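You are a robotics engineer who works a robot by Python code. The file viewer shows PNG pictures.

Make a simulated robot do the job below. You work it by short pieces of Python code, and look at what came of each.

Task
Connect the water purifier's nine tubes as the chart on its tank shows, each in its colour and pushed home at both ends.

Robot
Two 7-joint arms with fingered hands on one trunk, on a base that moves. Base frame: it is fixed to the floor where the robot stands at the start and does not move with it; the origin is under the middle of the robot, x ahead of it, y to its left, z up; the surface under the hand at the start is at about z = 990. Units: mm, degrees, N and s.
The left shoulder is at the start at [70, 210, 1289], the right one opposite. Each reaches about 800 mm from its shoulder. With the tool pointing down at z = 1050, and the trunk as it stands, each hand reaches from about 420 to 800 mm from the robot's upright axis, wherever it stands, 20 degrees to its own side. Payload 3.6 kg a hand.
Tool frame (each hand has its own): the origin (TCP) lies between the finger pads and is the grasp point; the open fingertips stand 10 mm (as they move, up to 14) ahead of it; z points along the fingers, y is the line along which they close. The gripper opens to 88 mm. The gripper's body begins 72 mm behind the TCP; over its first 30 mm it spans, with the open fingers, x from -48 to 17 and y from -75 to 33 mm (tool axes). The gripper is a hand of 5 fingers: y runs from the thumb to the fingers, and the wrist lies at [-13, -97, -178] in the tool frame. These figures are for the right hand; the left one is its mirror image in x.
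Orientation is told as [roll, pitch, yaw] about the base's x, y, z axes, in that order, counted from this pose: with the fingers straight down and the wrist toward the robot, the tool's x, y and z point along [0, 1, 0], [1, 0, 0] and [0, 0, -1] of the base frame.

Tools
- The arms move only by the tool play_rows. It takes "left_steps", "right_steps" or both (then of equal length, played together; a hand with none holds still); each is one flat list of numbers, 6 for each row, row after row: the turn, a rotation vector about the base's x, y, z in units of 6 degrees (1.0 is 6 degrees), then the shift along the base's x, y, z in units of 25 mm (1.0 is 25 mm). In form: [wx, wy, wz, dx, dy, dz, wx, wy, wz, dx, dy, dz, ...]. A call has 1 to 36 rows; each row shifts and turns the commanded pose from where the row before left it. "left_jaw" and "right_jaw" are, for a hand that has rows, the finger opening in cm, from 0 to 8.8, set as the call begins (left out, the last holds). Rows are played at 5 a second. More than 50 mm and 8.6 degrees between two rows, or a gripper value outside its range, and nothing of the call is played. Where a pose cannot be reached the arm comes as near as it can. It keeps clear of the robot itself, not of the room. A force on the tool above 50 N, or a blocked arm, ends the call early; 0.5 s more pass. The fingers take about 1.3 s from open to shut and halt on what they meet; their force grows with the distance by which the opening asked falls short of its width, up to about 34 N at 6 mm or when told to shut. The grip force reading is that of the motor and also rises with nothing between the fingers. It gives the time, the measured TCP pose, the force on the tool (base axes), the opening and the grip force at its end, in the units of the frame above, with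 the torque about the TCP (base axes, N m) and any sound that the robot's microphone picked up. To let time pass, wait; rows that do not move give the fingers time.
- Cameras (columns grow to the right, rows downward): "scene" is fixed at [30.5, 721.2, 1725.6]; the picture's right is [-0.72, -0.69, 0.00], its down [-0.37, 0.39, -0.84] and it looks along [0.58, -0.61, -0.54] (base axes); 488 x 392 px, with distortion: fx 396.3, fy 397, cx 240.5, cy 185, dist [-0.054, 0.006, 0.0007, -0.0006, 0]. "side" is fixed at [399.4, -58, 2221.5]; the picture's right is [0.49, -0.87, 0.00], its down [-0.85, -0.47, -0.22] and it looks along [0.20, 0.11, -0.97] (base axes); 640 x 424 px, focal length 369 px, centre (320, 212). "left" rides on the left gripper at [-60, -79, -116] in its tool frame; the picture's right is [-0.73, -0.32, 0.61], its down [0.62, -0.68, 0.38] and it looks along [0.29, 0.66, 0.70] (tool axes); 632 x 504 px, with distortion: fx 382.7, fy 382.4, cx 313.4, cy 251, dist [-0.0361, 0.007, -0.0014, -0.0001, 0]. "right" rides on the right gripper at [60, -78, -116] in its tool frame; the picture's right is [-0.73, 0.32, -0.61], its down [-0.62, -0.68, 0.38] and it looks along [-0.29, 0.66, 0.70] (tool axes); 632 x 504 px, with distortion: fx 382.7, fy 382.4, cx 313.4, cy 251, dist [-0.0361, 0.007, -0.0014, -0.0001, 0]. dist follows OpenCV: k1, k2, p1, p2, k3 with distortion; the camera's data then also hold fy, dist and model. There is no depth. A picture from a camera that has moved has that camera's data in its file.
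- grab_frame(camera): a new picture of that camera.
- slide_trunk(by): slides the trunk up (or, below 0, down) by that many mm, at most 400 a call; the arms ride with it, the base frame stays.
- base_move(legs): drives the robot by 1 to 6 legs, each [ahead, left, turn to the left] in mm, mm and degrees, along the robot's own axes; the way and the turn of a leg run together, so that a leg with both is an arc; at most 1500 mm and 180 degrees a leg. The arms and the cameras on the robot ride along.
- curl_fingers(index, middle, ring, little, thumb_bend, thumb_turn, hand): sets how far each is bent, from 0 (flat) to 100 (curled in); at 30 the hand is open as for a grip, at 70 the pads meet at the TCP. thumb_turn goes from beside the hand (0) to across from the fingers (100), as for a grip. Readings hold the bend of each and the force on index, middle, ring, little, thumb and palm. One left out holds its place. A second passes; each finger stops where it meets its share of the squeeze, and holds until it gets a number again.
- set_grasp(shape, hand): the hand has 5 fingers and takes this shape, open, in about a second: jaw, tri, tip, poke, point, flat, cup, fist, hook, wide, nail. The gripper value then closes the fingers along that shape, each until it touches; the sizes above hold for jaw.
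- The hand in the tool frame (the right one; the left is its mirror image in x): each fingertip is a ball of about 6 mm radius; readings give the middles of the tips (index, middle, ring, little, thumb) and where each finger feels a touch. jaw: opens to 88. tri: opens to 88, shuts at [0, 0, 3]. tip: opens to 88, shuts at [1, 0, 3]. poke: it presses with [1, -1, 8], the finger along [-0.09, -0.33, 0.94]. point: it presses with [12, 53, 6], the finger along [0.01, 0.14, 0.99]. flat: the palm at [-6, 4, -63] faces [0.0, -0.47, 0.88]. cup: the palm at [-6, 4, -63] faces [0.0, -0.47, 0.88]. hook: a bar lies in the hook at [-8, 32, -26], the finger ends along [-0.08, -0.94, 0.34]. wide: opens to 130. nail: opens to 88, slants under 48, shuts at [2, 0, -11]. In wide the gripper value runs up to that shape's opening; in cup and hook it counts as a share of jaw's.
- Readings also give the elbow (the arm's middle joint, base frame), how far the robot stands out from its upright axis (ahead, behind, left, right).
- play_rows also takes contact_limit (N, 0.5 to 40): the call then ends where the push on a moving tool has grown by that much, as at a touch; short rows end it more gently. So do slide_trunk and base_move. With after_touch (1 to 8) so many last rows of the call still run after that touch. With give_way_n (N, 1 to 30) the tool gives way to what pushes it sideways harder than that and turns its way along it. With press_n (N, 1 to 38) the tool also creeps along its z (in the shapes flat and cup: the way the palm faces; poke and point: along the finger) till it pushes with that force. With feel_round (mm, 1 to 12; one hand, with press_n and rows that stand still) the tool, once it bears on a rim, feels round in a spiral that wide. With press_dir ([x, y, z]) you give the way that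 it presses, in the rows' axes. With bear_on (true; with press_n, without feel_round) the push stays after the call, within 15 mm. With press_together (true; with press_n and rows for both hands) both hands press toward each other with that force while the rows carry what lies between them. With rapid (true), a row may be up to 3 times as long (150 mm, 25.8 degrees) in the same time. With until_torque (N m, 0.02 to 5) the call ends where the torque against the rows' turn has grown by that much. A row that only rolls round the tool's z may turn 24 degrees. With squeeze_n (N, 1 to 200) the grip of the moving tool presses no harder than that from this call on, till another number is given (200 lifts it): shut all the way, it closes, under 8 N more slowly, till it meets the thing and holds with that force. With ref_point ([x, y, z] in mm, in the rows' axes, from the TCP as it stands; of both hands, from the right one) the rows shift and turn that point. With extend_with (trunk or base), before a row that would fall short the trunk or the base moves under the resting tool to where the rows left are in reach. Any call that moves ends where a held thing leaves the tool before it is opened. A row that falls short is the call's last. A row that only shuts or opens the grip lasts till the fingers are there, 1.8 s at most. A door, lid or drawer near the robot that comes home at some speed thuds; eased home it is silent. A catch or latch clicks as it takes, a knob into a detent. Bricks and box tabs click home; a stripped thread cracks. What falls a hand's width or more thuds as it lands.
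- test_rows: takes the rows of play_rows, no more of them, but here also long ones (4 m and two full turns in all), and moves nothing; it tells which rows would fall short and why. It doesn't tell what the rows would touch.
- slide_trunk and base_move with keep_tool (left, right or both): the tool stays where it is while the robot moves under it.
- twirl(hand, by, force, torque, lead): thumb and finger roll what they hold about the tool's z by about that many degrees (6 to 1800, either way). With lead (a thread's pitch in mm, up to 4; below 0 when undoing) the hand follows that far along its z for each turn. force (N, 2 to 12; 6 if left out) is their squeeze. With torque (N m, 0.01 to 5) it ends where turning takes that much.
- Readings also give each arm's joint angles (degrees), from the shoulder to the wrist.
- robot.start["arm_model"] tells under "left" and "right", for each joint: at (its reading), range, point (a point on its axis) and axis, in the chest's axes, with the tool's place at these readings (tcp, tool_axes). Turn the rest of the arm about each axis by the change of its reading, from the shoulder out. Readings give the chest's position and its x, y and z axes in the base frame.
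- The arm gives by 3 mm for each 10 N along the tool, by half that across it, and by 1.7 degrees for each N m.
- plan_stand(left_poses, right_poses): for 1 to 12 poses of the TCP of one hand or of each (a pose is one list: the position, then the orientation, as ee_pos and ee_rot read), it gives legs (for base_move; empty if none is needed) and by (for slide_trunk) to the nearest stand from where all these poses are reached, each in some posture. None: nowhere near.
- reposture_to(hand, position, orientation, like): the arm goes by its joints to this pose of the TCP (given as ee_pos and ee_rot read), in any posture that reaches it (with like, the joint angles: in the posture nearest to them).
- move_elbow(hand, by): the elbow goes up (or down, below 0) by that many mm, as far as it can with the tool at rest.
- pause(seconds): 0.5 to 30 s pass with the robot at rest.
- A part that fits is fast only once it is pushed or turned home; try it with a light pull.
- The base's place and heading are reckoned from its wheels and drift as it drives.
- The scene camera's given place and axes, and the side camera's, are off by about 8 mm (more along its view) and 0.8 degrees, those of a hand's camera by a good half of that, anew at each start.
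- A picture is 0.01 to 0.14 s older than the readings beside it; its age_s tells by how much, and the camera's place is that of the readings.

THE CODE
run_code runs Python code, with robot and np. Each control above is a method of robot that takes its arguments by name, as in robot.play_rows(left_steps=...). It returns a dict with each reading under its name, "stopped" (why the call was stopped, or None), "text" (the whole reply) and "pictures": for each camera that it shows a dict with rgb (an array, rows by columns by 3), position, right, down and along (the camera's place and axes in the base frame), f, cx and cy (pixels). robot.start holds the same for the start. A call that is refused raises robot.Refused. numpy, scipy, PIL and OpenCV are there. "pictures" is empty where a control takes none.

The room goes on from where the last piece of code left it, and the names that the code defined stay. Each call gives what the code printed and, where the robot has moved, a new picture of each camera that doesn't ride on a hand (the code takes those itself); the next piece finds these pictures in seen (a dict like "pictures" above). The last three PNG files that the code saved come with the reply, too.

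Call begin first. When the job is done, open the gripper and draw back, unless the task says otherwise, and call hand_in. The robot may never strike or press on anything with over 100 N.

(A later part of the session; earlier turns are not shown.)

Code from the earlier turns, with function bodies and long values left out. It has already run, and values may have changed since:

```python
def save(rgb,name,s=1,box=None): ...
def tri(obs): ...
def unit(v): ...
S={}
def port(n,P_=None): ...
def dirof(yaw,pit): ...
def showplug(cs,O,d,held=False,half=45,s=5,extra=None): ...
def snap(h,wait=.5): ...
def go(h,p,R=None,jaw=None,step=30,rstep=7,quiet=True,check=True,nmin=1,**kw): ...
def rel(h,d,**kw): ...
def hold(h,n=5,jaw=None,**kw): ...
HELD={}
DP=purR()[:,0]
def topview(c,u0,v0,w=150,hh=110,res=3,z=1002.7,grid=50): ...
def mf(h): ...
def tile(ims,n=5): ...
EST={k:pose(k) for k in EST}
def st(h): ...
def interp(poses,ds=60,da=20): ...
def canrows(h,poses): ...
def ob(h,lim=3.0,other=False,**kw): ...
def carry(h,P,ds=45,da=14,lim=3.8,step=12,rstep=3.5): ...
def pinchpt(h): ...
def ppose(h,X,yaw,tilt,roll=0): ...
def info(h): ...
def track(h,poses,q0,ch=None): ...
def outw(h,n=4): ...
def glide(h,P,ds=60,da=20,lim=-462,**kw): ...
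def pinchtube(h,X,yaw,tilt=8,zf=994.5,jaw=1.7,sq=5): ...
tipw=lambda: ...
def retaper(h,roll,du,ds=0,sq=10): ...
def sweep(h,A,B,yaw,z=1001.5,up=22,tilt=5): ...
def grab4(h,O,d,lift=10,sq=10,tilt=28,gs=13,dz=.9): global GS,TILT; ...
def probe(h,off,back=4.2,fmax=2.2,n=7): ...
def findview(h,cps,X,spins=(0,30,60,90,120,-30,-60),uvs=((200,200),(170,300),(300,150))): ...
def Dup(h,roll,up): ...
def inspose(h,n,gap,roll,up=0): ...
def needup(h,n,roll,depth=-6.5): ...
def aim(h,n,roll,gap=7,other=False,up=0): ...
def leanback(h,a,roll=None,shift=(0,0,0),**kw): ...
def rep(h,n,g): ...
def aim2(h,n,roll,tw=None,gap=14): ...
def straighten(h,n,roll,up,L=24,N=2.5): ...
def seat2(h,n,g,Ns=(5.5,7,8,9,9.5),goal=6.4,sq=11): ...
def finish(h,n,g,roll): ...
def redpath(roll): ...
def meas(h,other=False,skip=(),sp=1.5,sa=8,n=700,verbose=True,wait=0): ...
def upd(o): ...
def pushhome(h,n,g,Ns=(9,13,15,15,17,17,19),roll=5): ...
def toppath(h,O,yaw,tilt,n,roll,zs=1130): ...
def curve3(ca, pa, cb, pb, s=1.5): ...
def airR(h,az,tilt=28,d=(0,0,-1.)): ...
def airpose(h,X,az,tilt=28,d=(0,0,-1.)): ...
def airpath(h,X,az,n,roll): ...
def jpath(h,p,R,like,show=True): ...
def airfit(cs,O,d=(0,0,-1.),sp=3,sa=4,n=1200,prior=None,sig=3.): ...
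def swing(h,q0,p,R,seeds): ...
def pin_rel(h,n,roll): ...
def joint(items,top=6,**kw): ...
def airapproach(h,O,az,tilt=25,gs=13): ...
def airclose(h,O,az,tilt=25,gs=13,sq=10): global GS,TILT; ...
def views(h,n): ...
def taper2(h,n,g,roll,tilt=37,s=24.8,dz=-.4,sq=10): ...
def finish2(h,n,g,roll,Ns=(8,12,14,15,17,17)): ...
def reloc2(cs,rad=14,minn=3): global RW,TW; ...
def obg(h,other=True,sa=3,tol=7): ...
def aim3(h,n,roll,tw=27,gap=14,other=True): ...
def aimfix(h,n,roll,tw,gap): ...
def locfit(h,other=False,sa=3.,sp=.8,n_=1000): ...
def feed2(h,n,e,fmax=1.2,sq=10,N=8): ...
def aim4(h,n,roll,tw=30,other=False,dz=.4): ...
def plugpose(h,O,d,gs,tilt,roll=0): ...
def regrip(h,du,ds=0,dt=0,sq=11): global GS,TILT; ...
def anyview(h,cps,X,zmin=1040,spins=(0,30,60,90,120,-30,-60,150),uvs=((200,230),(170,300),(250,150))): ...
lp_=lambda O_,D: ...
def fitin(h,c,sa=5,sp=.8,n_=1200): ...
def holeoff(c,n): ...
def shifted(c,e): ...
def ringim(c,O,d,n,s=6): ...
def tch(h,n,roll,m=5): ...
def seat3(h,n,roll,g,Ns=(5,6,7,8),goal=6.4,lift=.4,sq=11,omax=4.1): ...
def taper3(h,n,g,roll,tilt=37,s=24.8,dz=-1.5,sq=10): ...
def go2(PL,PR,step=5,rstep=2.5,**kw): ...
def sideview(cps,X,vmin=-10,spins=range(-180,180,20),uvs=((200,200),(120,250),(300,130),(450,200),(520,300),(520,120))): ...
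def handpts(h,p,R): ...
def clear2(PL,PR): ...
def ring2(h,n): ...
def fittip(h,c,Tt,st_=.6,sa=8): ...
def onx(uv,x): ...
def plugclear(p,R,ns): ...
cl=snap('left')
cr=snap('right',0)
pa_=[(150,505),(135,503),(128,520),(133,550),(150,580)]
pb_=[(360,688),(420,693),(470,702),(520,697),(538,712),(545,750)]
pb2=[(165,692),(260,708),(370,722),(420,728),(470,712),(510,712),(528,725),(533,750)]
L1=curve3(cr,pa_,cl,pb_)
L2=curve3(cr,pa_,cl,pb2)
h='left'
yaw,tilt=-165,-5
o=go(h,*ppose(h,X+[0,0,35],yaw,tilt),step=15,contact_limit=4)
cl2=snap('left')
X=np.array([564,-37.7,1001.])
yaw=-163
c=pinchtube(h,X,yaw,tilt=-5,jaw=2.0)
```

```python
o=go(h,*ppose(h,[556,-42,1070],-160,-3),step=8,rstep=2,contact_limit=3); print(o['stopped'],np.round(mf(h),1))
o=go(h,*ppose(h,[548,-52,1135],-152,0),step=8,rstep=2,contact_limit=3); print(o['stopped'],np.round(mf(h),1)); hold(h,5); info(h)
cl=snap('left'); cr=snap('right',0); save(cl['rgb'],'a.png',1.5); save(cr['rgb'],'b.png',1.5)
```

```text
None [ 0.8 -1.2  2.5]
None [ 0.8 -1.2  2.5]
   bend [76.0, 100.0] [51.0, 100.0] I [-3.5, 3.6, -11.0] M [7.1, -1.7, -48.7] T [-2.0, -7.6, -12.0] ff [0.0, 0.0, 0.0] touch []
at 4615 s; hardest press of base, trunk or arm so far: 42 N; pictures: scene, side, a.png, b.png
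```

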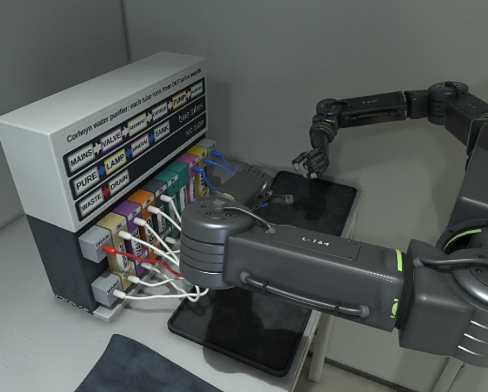

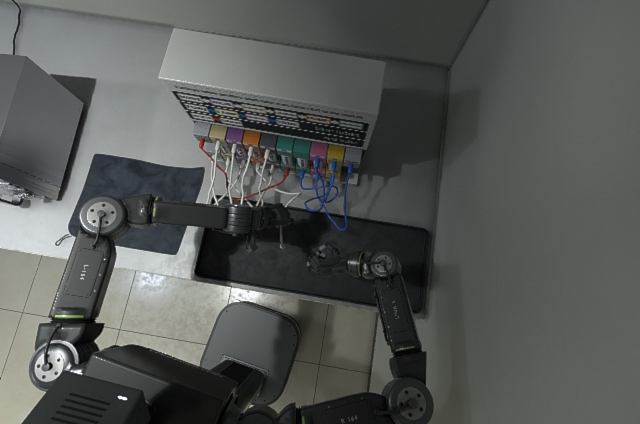

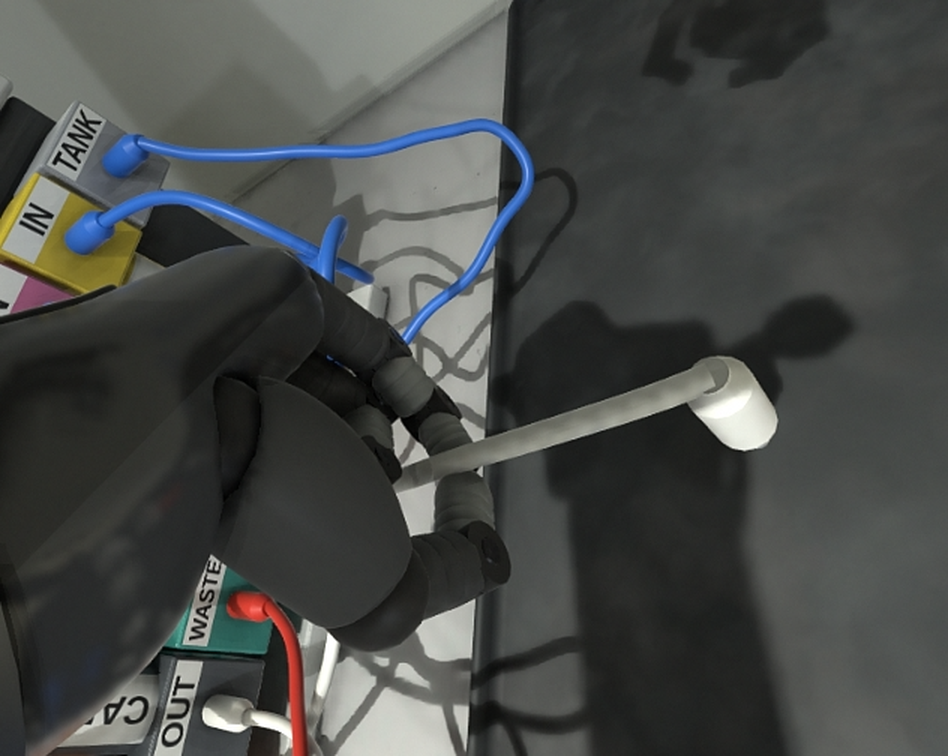

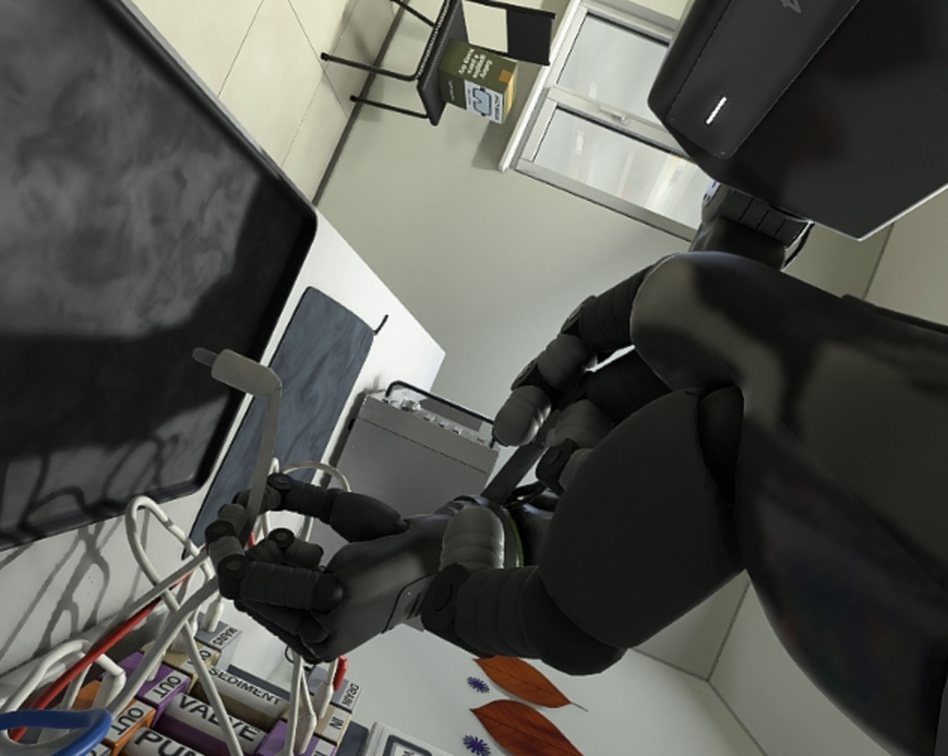

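```python
T,res=tri([(cl,np.array([716,376])/1.5),(cr,np.array([275,388])/1.5)]); print(T,res)
O,d,sb=airfit([cr],T+[0,0,-29],sp=2,sig=2)
save(showplug([cr,cl],O,d,True),'a.png')
h='right'
for az in (45,50,55):
    A=dirof(az,0); P=[airpose(h,O+[0,0,13]-70*A,az,26),airpose(h,O+[0,0,13],az,26)]
    w,Q,E=track(h,interp([EST[h]]+P),S['right_joint angles']); print(az,np.round(w),np.round(Q[-1,0]),np.round(E[:,0].min(0)),clear2(EST['left'],P[1]),canrows(h,P))
st('left')
```

```text
[ 485.51  -63.23 1131.89] [array([-7.6,  0.7]), array([ 0.6, -3.1])]
  air plug [ 487.3  -63.  1104. ] [-0.01 -0.07 -1.  ] score 2.11
45 [12.] [ 69.  53. -97.  95. -23.  45.   5.] [ 170. -405. 1322.] (37, 1, 13) (True, 'every row is in reach')
50 [12.] [ 70.  50. -98.  91. -23.  51.   3.] [ 174. -405. 1324.] (35, 0, 13) (True, 'every row is in reach')
55 [12.] [  72.   48. -100.   87.  -22.   57.    1.] [ 174. -405. 1326.] (32, 0, 13) (True, 'every row is in reach')
left p [ 548.8  -52.6 1124.1] q [  89.   17. -107.   90. -110.   40. -148.] elb [ 451.  317. 1392.] F [ 0.44  0.06 -0.1 ] open 0.3 grip 4.6
at 4615 s; hardest press of base, trunk or arm so far: 42 N; pictures: scene, side, a.png
```

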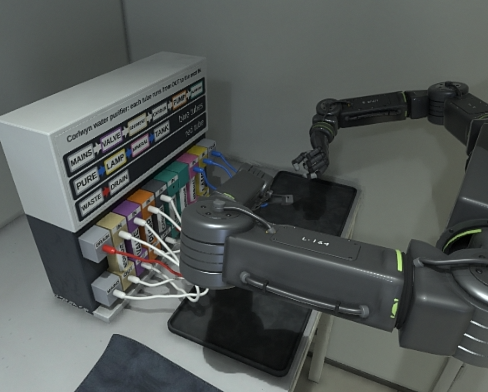

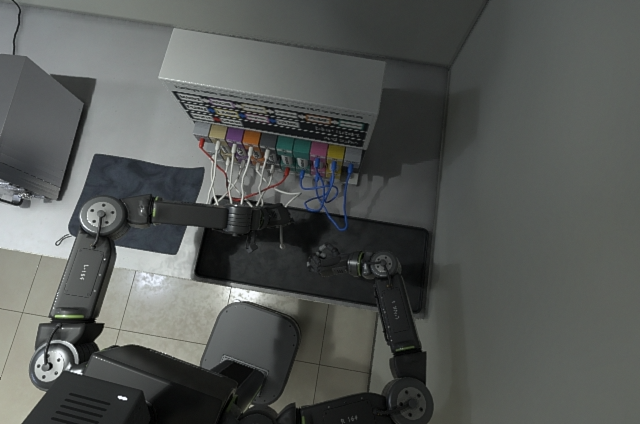

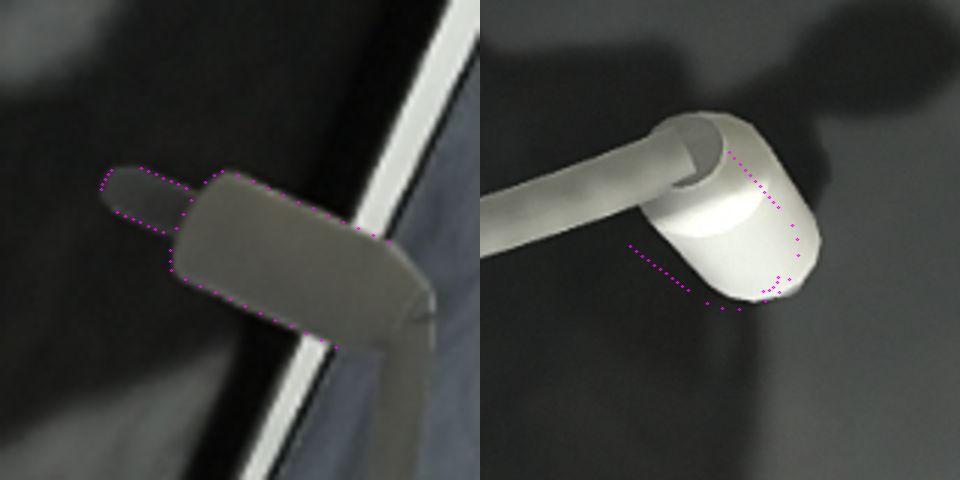

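```python
h='right'; az=48; A=dirof(az,0); hold(h,2,jaw=2.6,squeeze_n=20)
glide(h,[airpose(h,O+[0,0,13]-65*A,az,26)]); hold(h,4)
c=snap(h); O,d,sb=airfit([c],O,sp=2,sig=3); a=[showplug([c],O,d,True)]
o=go(h,*airpose(h,O+[0,0,13]-22*A,az,26),step=8,contact_limit=3); print(o['stopped']); hold(h,4)
for k in range(2):
    c=snap(h); O,d,sb=airfit([c],O,sp=1.5,sig=2); a.append(showplug([c],O,d,True))
save(np.hstack(a),'a.png'); save(c['rgb'],'b.png',1.5)
```

```text
go right err [-2.57  3.71  1.14] rot [ 0.29 -0.13 -0.01] q [ 67.  63. -98. 100. -23.  51.   0.]
  air plug [ 486.9  -63.4 1105.6] [ 0.01 -0.03 -1.  ] score 1.41
None
  air plug [ 486.6  -64.5 1104.4] [-0.01 -0.04 -1.  ] score 1.35
  air plug [ 486.5  -64.6 1102.8] [ 0.01  0.01 -1.  ] score 1.34
at 4625 s; hardest press of base, trunk or arm so far: 42 N; pictures: scene, side, a.png, b.png
```

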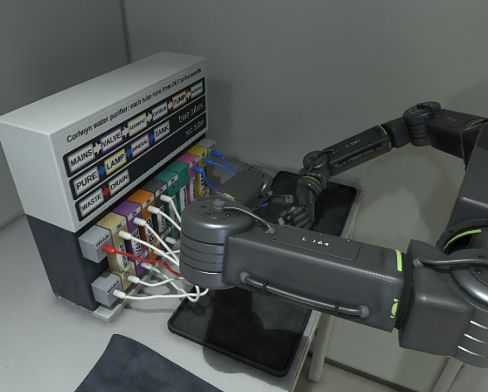

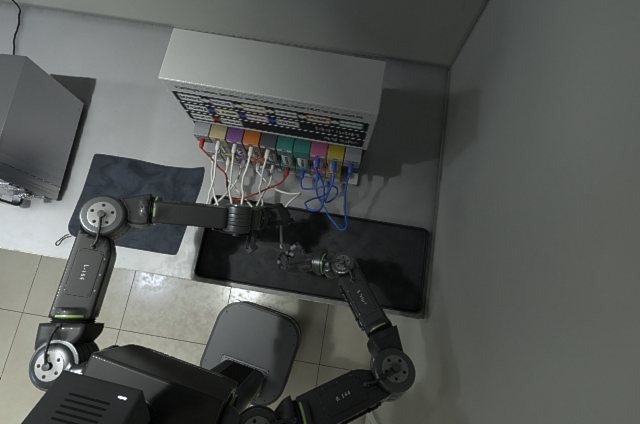

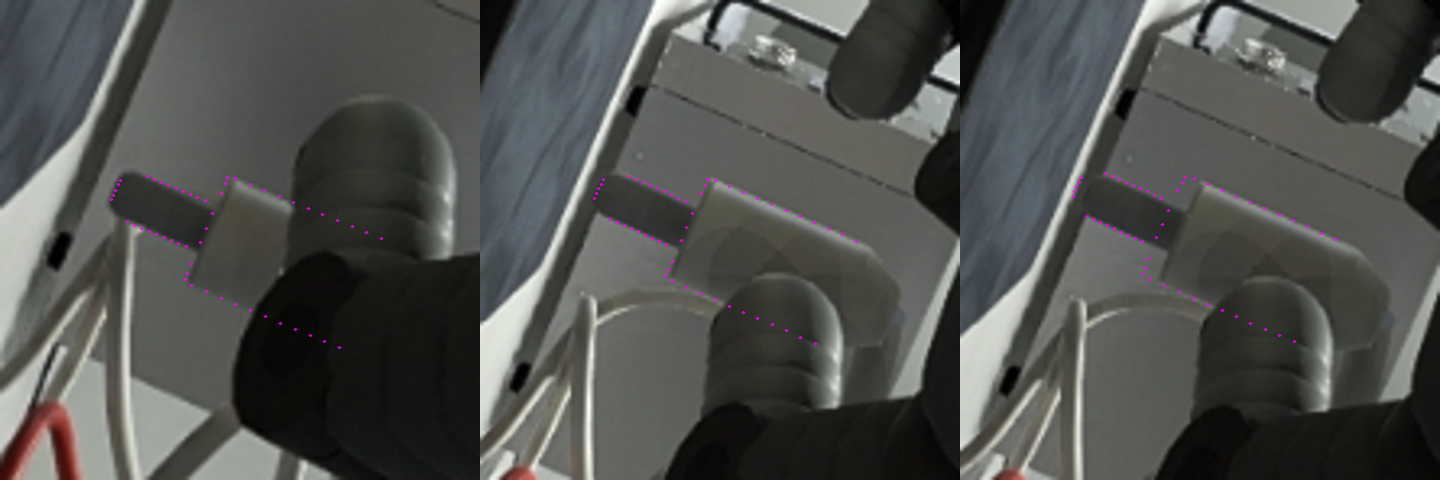

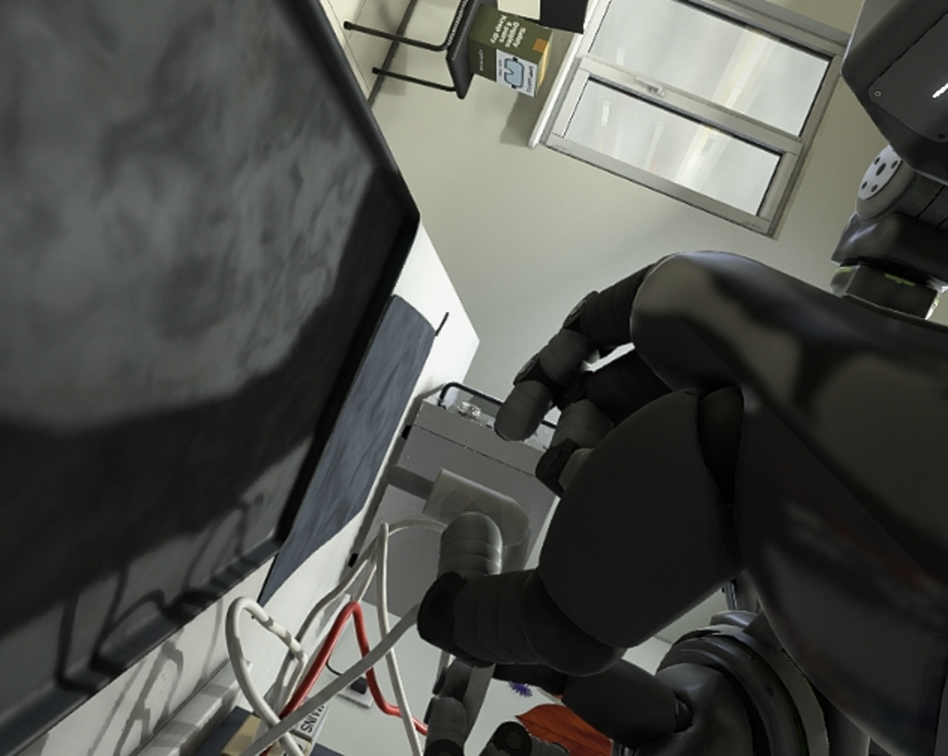

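```python
O=np.array([486.8,-64,1104.6]); d=np.array([0,0,-1.])
o=go(h,*airpose(h,O+[0,0,13]-6*A,az,26),step=4,contact_limit=2.5); hold(h,4,jaw=2.0)
o=go(h,*airpose(h,O+[0,0,13],az,26),step=2,contact_limit=2.5); hold(h,3)
c=snap(h); cl=snap('left',0); a=[]
for k in range(2):
    O2,d2,sb=airfit([c],O,d,sp=.8,sig=1.); a.append(showplug([c],O2,d2,True)); e=O2-13*d2-pinchpt(h); print('   off along/side/up',np.round([e@A,e@np.cross([0,0,1.],A),e[2]],1))
info(h); save(np.clip(np.hstack(a)*1.4,0,255).astype(np.uint8),'a.png'); save(cl['rgb'],'b.png',3,(380,150,632,400))
```

```text
air plug [ 486.9  -63.9 1103.6] [-0.01 -0.06 -1.  ] score 1.47
   off along/side/up [ 0.6  1.8 -1.3]
  air plug [ 486.9  -63.9 1103.6] [-0.01 -0.06 -1.  ] score 1.47
   off along/side/up [ 0.6  1.8 -1.3]
   bend [71.0, 93.0] [50.0, 100.0] I [1.7, 16.2, -10.8] M [-7.7, -3.6, -38.8] T [1.8, -16.3, -11.0] ff [0.0, 0.1, 0.1] touch []
at 4630 s; hardest press of base, trunk or arm so far: 42 N; pictures: scene, side, a.png, b.png
```

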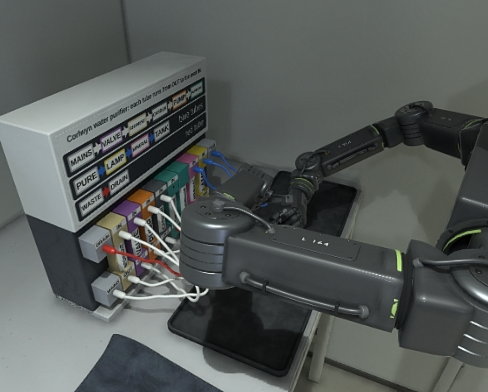

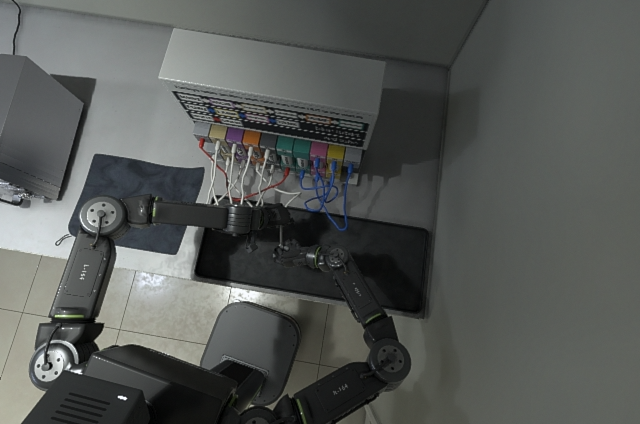

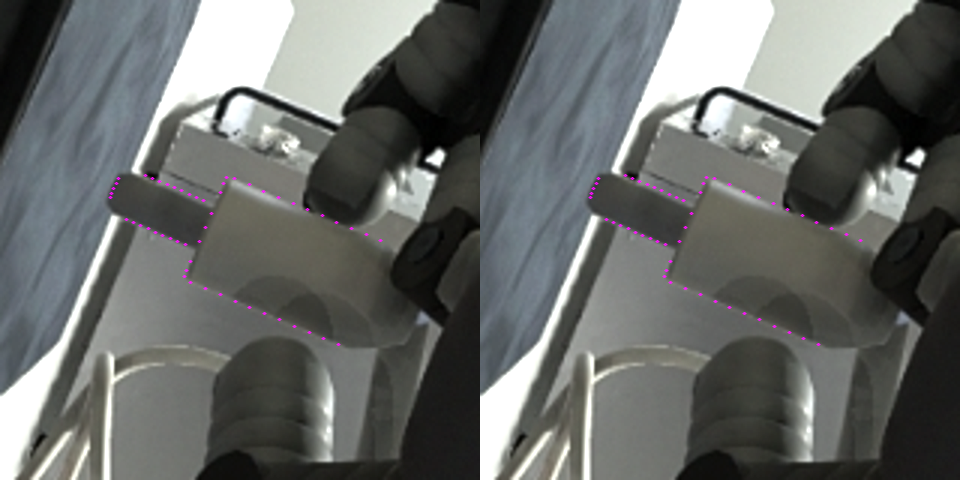

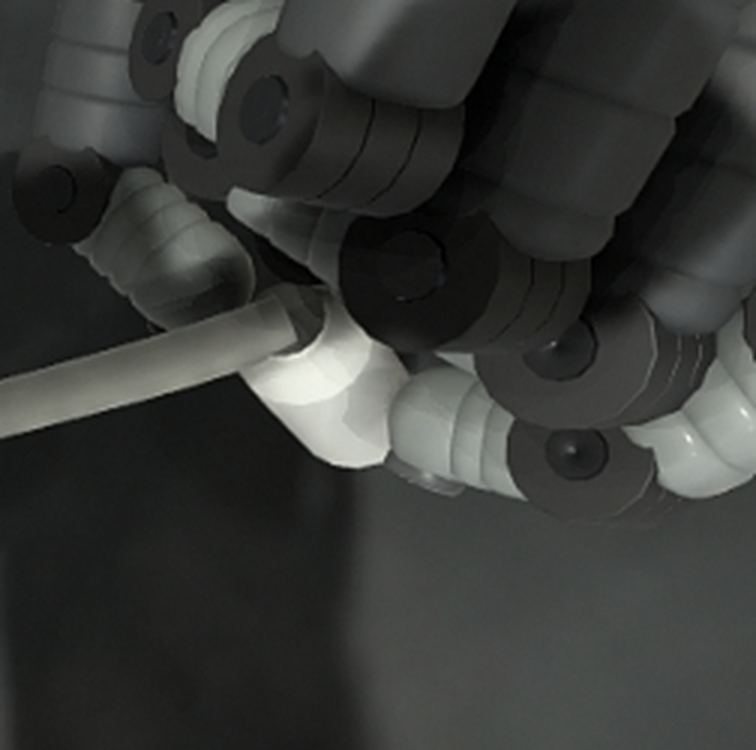

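```python
rel(h,A*1.0+np.cross([0,0,1.],A)*1.2+[0,0,-.8],step=1); hold(h,3)
hold(h,8,jaw=0,squeeze_n=10); info(h); print('   op',S[h+'_opening'],'out',outw(h))
HELD.pop(h,None); GS=13; TILT=26; ims=[]; O,d,cs=ob(h,8); save(np.clip(showplug(cs,O,d,True)*1.4,0,255).astype(np.uint8),'a.png')
cl=snap('left',0); save(cl['rgb'],'b.png',3,(380,150,632,400))
```

```text
bend [74.0, 100.0] [50.0, 100.0] I [3.6, 8.7, -9.5] M [-7.7, -2.2, -49.6] T [1.8, -12.3, -11.4] ff [8.5, 0.2, 8.4] touch [[2.0, 6.0, -9.7], [4.0, -7.9, -10.3]]
   op 8.4 out -0.7444139069908755
  t4635 tip [ 490.3  -65.6 1090.4] yp [-39.9 -83.3] tilt 26.8 side -6.6 s 14.0 out 0.6 sc 1.62 ff 8.4 0.1 8.4 op 8.4
at 4635 s; hardest press of base, trunk or arm so far: 42 N; pictures: scene, side, a.png, b.png
```

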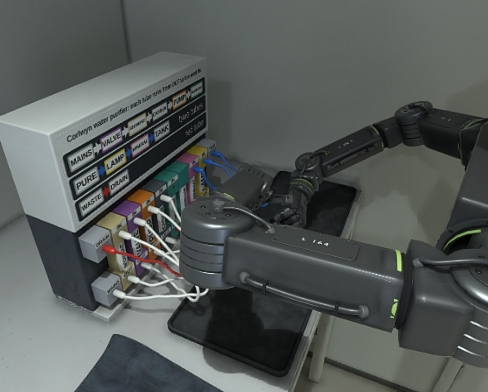

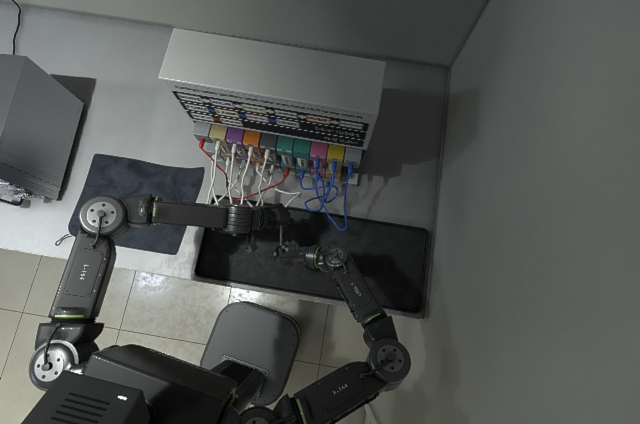

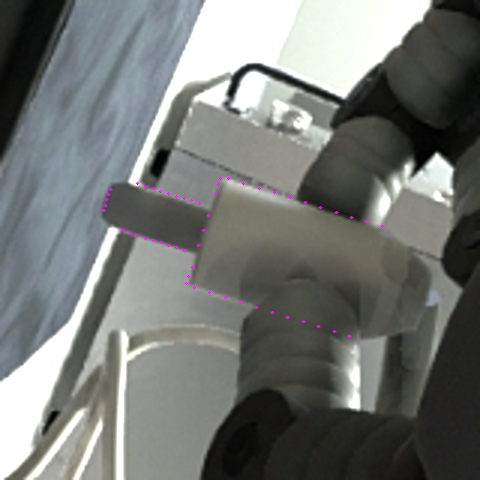

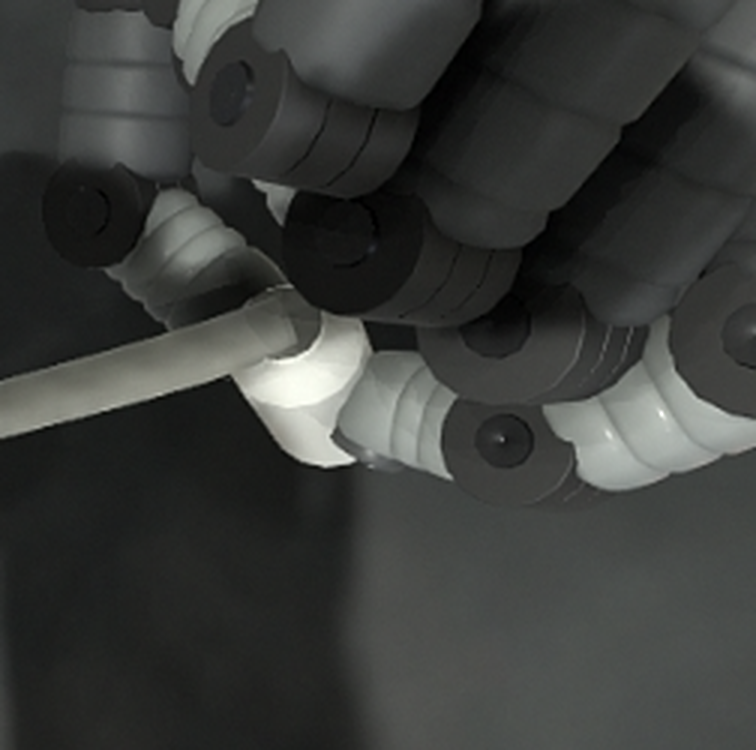

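```python
pl,Rl=EST['left']; print(clear2((pl+[4,0,-24],Rl),EST['right']))
o=rel('left',[4,0,-24],step=6,contact_limit=3); print(o['stopped']); hold('left',6,jaw=5,squeeze_n=20)
cl=snap('left'); a=[cl['rgb']]; O,d,cs=ob('right',3.8,n=500)
o=rel('left',[0,0,30],step=6,contact_limit=2.5); print(o['stopped']); cl=snap('left'); a.append(cl['rgb']); O,d,cs=ob('right',3.8,n=500)
save(np.hstack(a),'a.png',1.2); save(cs[0]['rgb'],'b.png',1.5)
```

```text
(37, 1, 13)
None
  t4639 tip [ 489.7  -65.8 1089.9] yp [-54.4 -85. ] tilt 25.4 side -4.8 s 14.4 out 0.5 sc 1.54 ff 8.3 0.0 8.5 op 7.8
None
  t4642 tip [ 489.4  -66.6 1090. ] yp [-57.5 -85.8] tilt 25.4 side -4.0 s 14.3 out -0.1 sc 1.48 ff 8.3 0.0 8.5 op 7.8
at 4642 s; hardest press of base, trunk or arm so far: 42 N; pictures: scene, side, a.png, b.png
```

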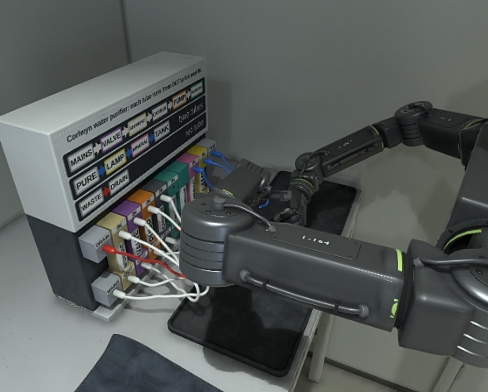

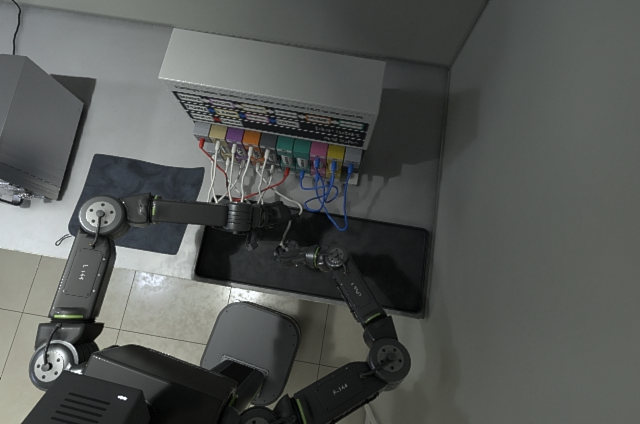

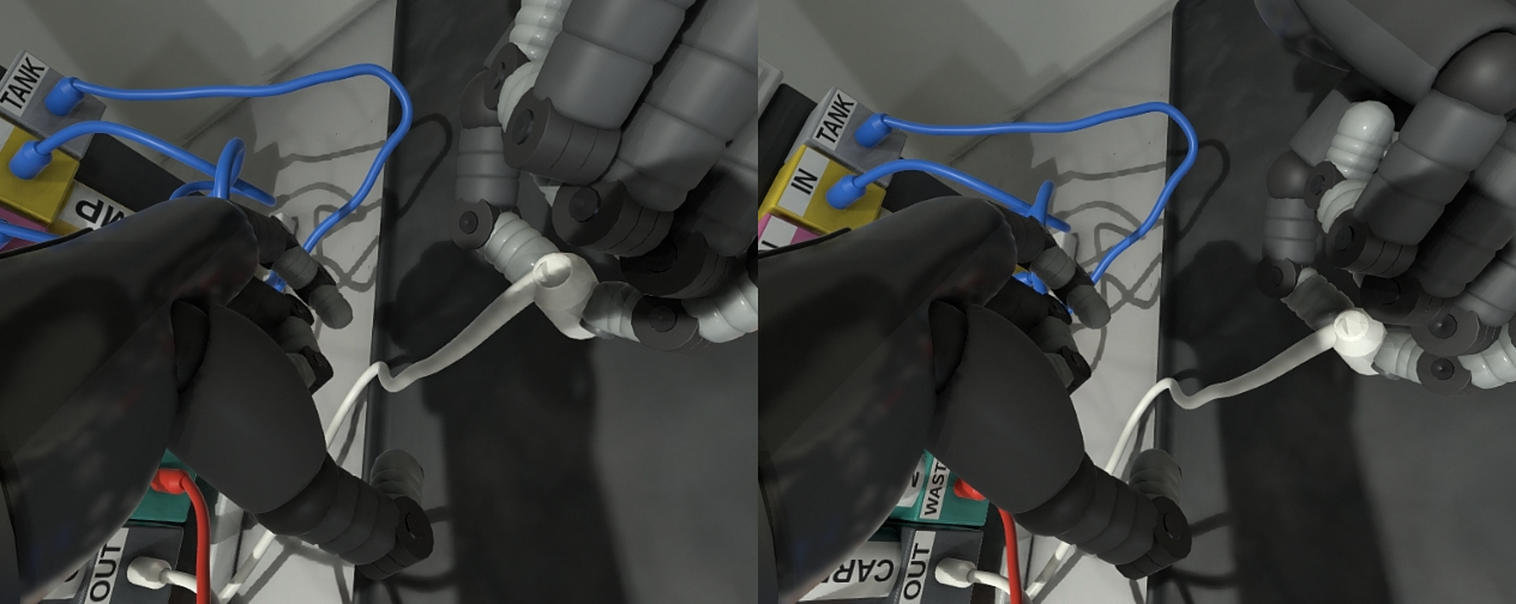

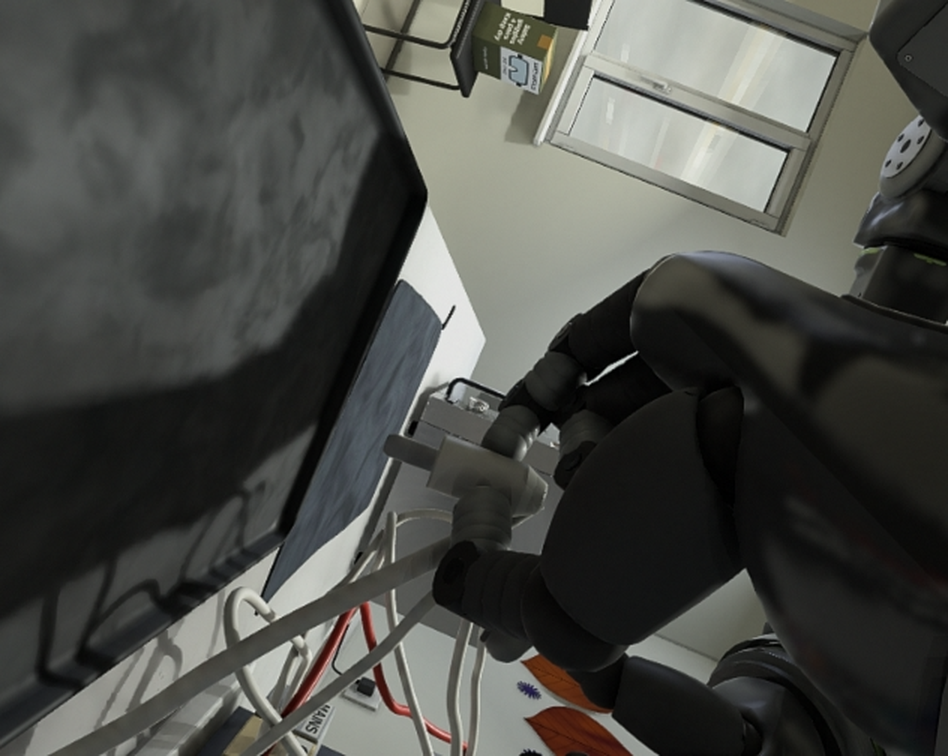

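```python
o=rel('left',[0,15,110],step=15,contact_limit=4); print(o['stopped'])
glide('left',[ppose('left',[490,130,1290],-130,0)],lim=-2000); st('left')
h='right'; n='T5'; roll=40
P1=airpose(h,[505,-62,1150],55,26,d=unit([.5,0,-.87])); P2=ppose(h,[545,-45,1190],-1.4,27,45); P3=ppose(h,[640,-32,1205],-1.4,27,roll); P4=ppose(h,port(n)-DP*14,-1.4,27,roll); P5=ppose(h,port(n)-DP*24,-1.4,38,roll)
w,Q,E=track(h,interp([EST[h],P1,P2,P3,P4,P5]),S['right_joint angles']); print(w); print(np.round(Q[:,0])); print(np.round(E[:,0].min(0)))
print(canrows(h,[P1,P2,P3]),[clear2(EST['left'],p)[0] for p in (P1,P2,P3,P4)])
O,d,cs=ob('right',3.8,n=500)
```

```text
None
left p [ 491.3   131.47 1279.2 ] q [ 112.   53. -103.  131. -107.   61. -125.] elb [ 371.  493. 1475.] F [-0.57  0.2   0.6 ] open 50.2 grip 0.0
[20.]
[[  69.   52.  -97.   93.  -24.   49.    5.]
 [  68.   52.  -93.   94.  -28.   49.   -7.]
 [  67.   52.  -90.   94.  -31.   50.  -19.]
 [  77.   50.  -96.   96.  -45.   50.  -16.]
 [  86.   47. -101.   99.  -59.   50.  -12.]
 [  94.   44. -107.  103.  -74.   51.   -8.]
 [ 101.   39. -112.  107.  -89.   53.   -3.]
 [ 106.   34. -117.  111. -104.   57.    2.]
 [ 106.   27. -116.   98.  -98.   57.   -6.]
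 [ 104.   19. -116.   84.  -93.   59.  -15.]
 [ 100.   12. -114.   66.  -88.   59.  -26.]
 [  93.    2. -110.   40.  -84.   61.  -41.]
 [  97.    7. -115.   59.  -97.   54.  -16.]]
[ 224. -368. 1319.]
(True, 'every row is in reach') [192, 123, 87, 129]
  t4651 tip [ 489.3  -65.2 1089.5] yp [-91.  -86.2] tilt 23.7 side -2.5 s 14.9 out 1.5 sc 1.61 ff 8.4 0.1 8.4 op 8.5
at 4651 s; hardest press of base, trunk or arm so far: 42 N; pictures: scene, side
```

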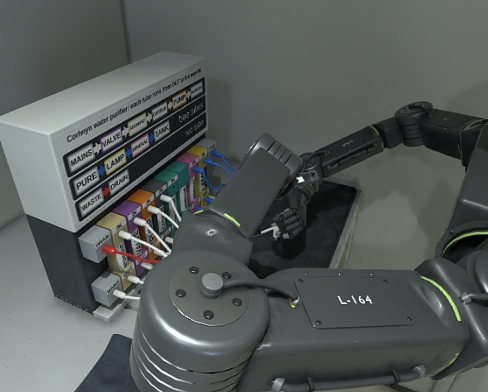

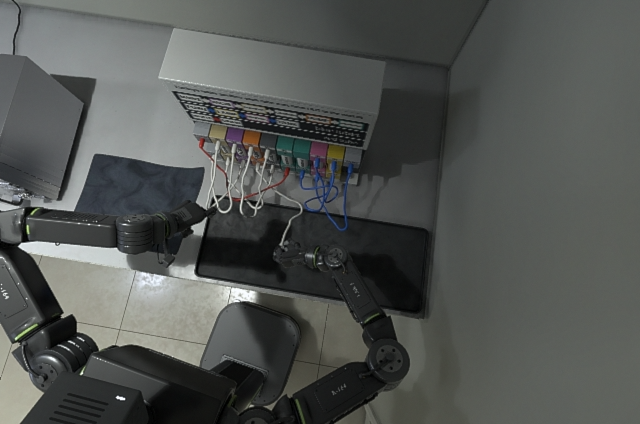

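```python
ims=[]
O,d,cs=carry(h,[P1]); save(cs[0]['rgb'],'a.png',1.5); info(h)
cl=snap('left',0); save(cl['rgb'],'b.png',1.5)
```

```text
t4653 tip [ 499.6  -64.3 1101.5] yp [-18.3 -78.4] tilt 24.4 side -2.8 s 14.7 out 0.4 sc 1.44 ff 8.6 0.0 8.7 op 8.5
  t4654 tip [ 502.4  -69.2 1112.9] yp [-73.2 -76. ] tilt 6.9 side 5.2 s 15.2 out 2.9 sc 1.54 ff 8.6 0.1 8.8 op 8.6
  t4656 tip [ 521.1  -68.4 1127.9] yp [-25.2 -56.8] tilt 14.5 side -7.5 s 14.6 out 1.1 sc 1.73 ff 8.8 0.1 8.7 op 8.6
   bend [74.0, 100.0] [50.0, 100.0] I [2.8, 8.9, -10.9] M [-7.7, -2.2, -49.6] T [2.4, -12.9, -11.5] ff [8.8, 0.1, 8.7] touch [[1.6, 5.2, -9.5], [2.5, -7.8, -11.1]]
at 4657 s; hardest press of base, trunk or arm so far: 42 N; pictures: scene, side, a.png, b.png
```

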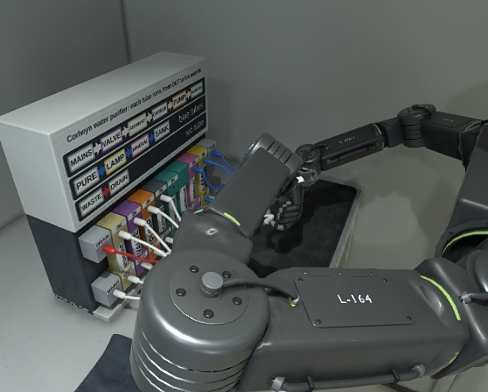

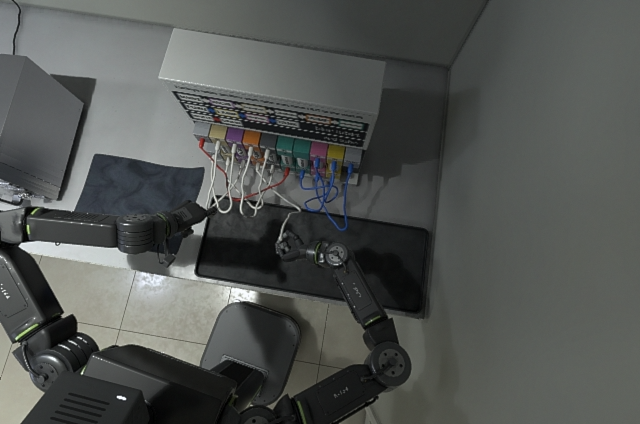

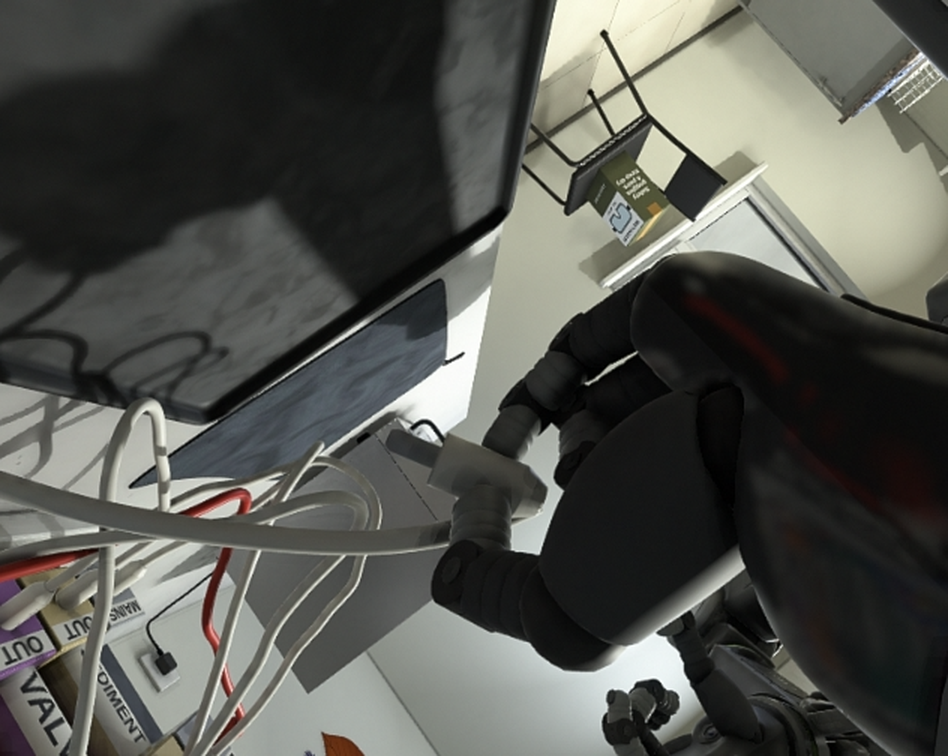

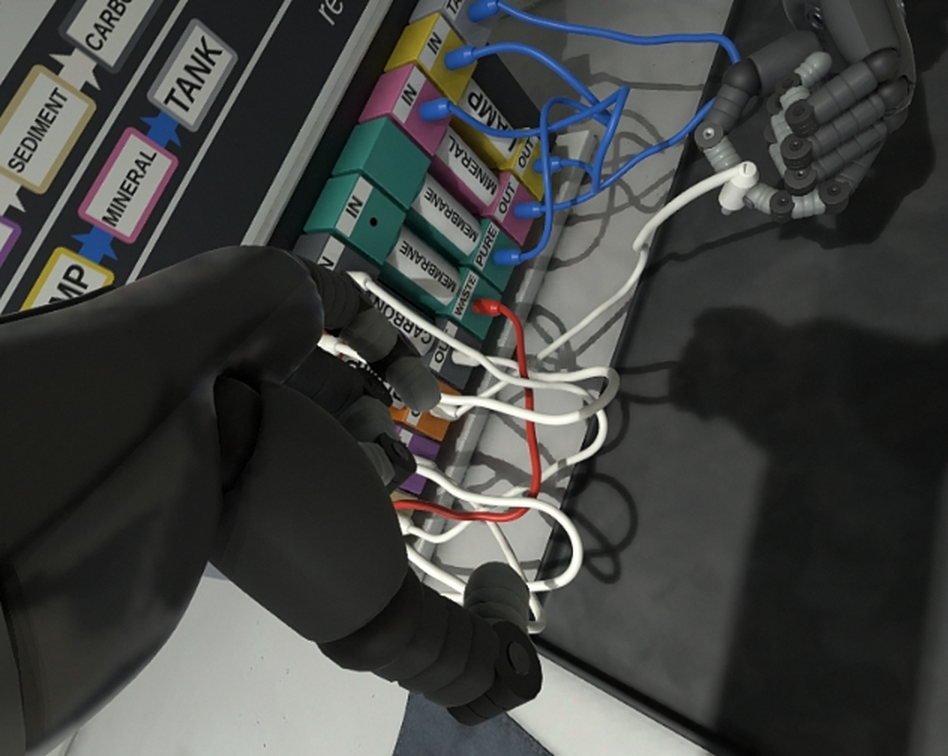

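```python
ims=[]
O,d,cs=carry(h,[P2],lim=4.5); save(cs[0]['rgb'],'a.png',1.5); info(h)
cl=snap('left',0); save(cl['rgb'],'b.png',1.5); save(tile(ims),'c.png',.6)
```

```text
t4661 tip [ 530.4  -66.6 1136. ] yp [-13.1 -51.4] tilt 23.5 side -1.3 s 14.3 out -0.3 sc 1.74 ff 8.9 0.1 8.7 op 8.7
  t4662 tip [ 538.7  -63.  1145.2] yp [-16.1 -42. ] tilt 23.4 side -1.2 s 14.3 out 0.7 sc 1.59 ff 8.8 0.0 8.8 op 8.7
  t4664 tip [ 547.1  -65.3 1156.5] yp [-21.7 -28.4] tilt 18.1 side -4.2 s 14.5 out 0.3 sc 1.77 ff 8.7 0.1 8.6 op 8.6
  t4665 tip [ 552.1  -58.8 1164.3] yp [-14.1 -22.3] tilt 24.0 side -2.0 s 14.2 out 0.9 sc 1.72 ff 8.3 0.1 8.5 op 8.6
  t4667 tip [ 561.7  -55.6 1174.7] yp [-11.7 -13.3] tilt 23.8 side -1.7 s 14.2 out 0.9 sc 1.69 ff 8.1 0.0 8.4 op 8.6
  t4669 tip [ 566.2  -50.7 1186.5] yp [-9.8  0.4] tilt 19.6 side -4.3 s 14.1 out 0.6 sc 1.94 ff 8.8 0.0 8.4 op 8.6
  t4670 tip [ 571.3  -46.  1195.7] yp [-3.7  9.6] tilt 18.5 side -5.3 s 14.0 out 1.1 sc 2.13 ff 8.8 0.0 8.4 op 8.6
   bend [74.0, 100.0] [50.0, 100.0] I [2.8, 8.9, -10.9] M [-7.7, -2.2, -49.6] T [2.4, -12.9, -11.5] ff [8.8, 0.0, 8.4] touch [[1.4, 4.1, -9.8], [2.0, -7.7, -11.5]]
at 4671 s; hardest press of base, trunk or arm so far: 42 N; pictures: scene, side, a.png, b.png, c.png
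```

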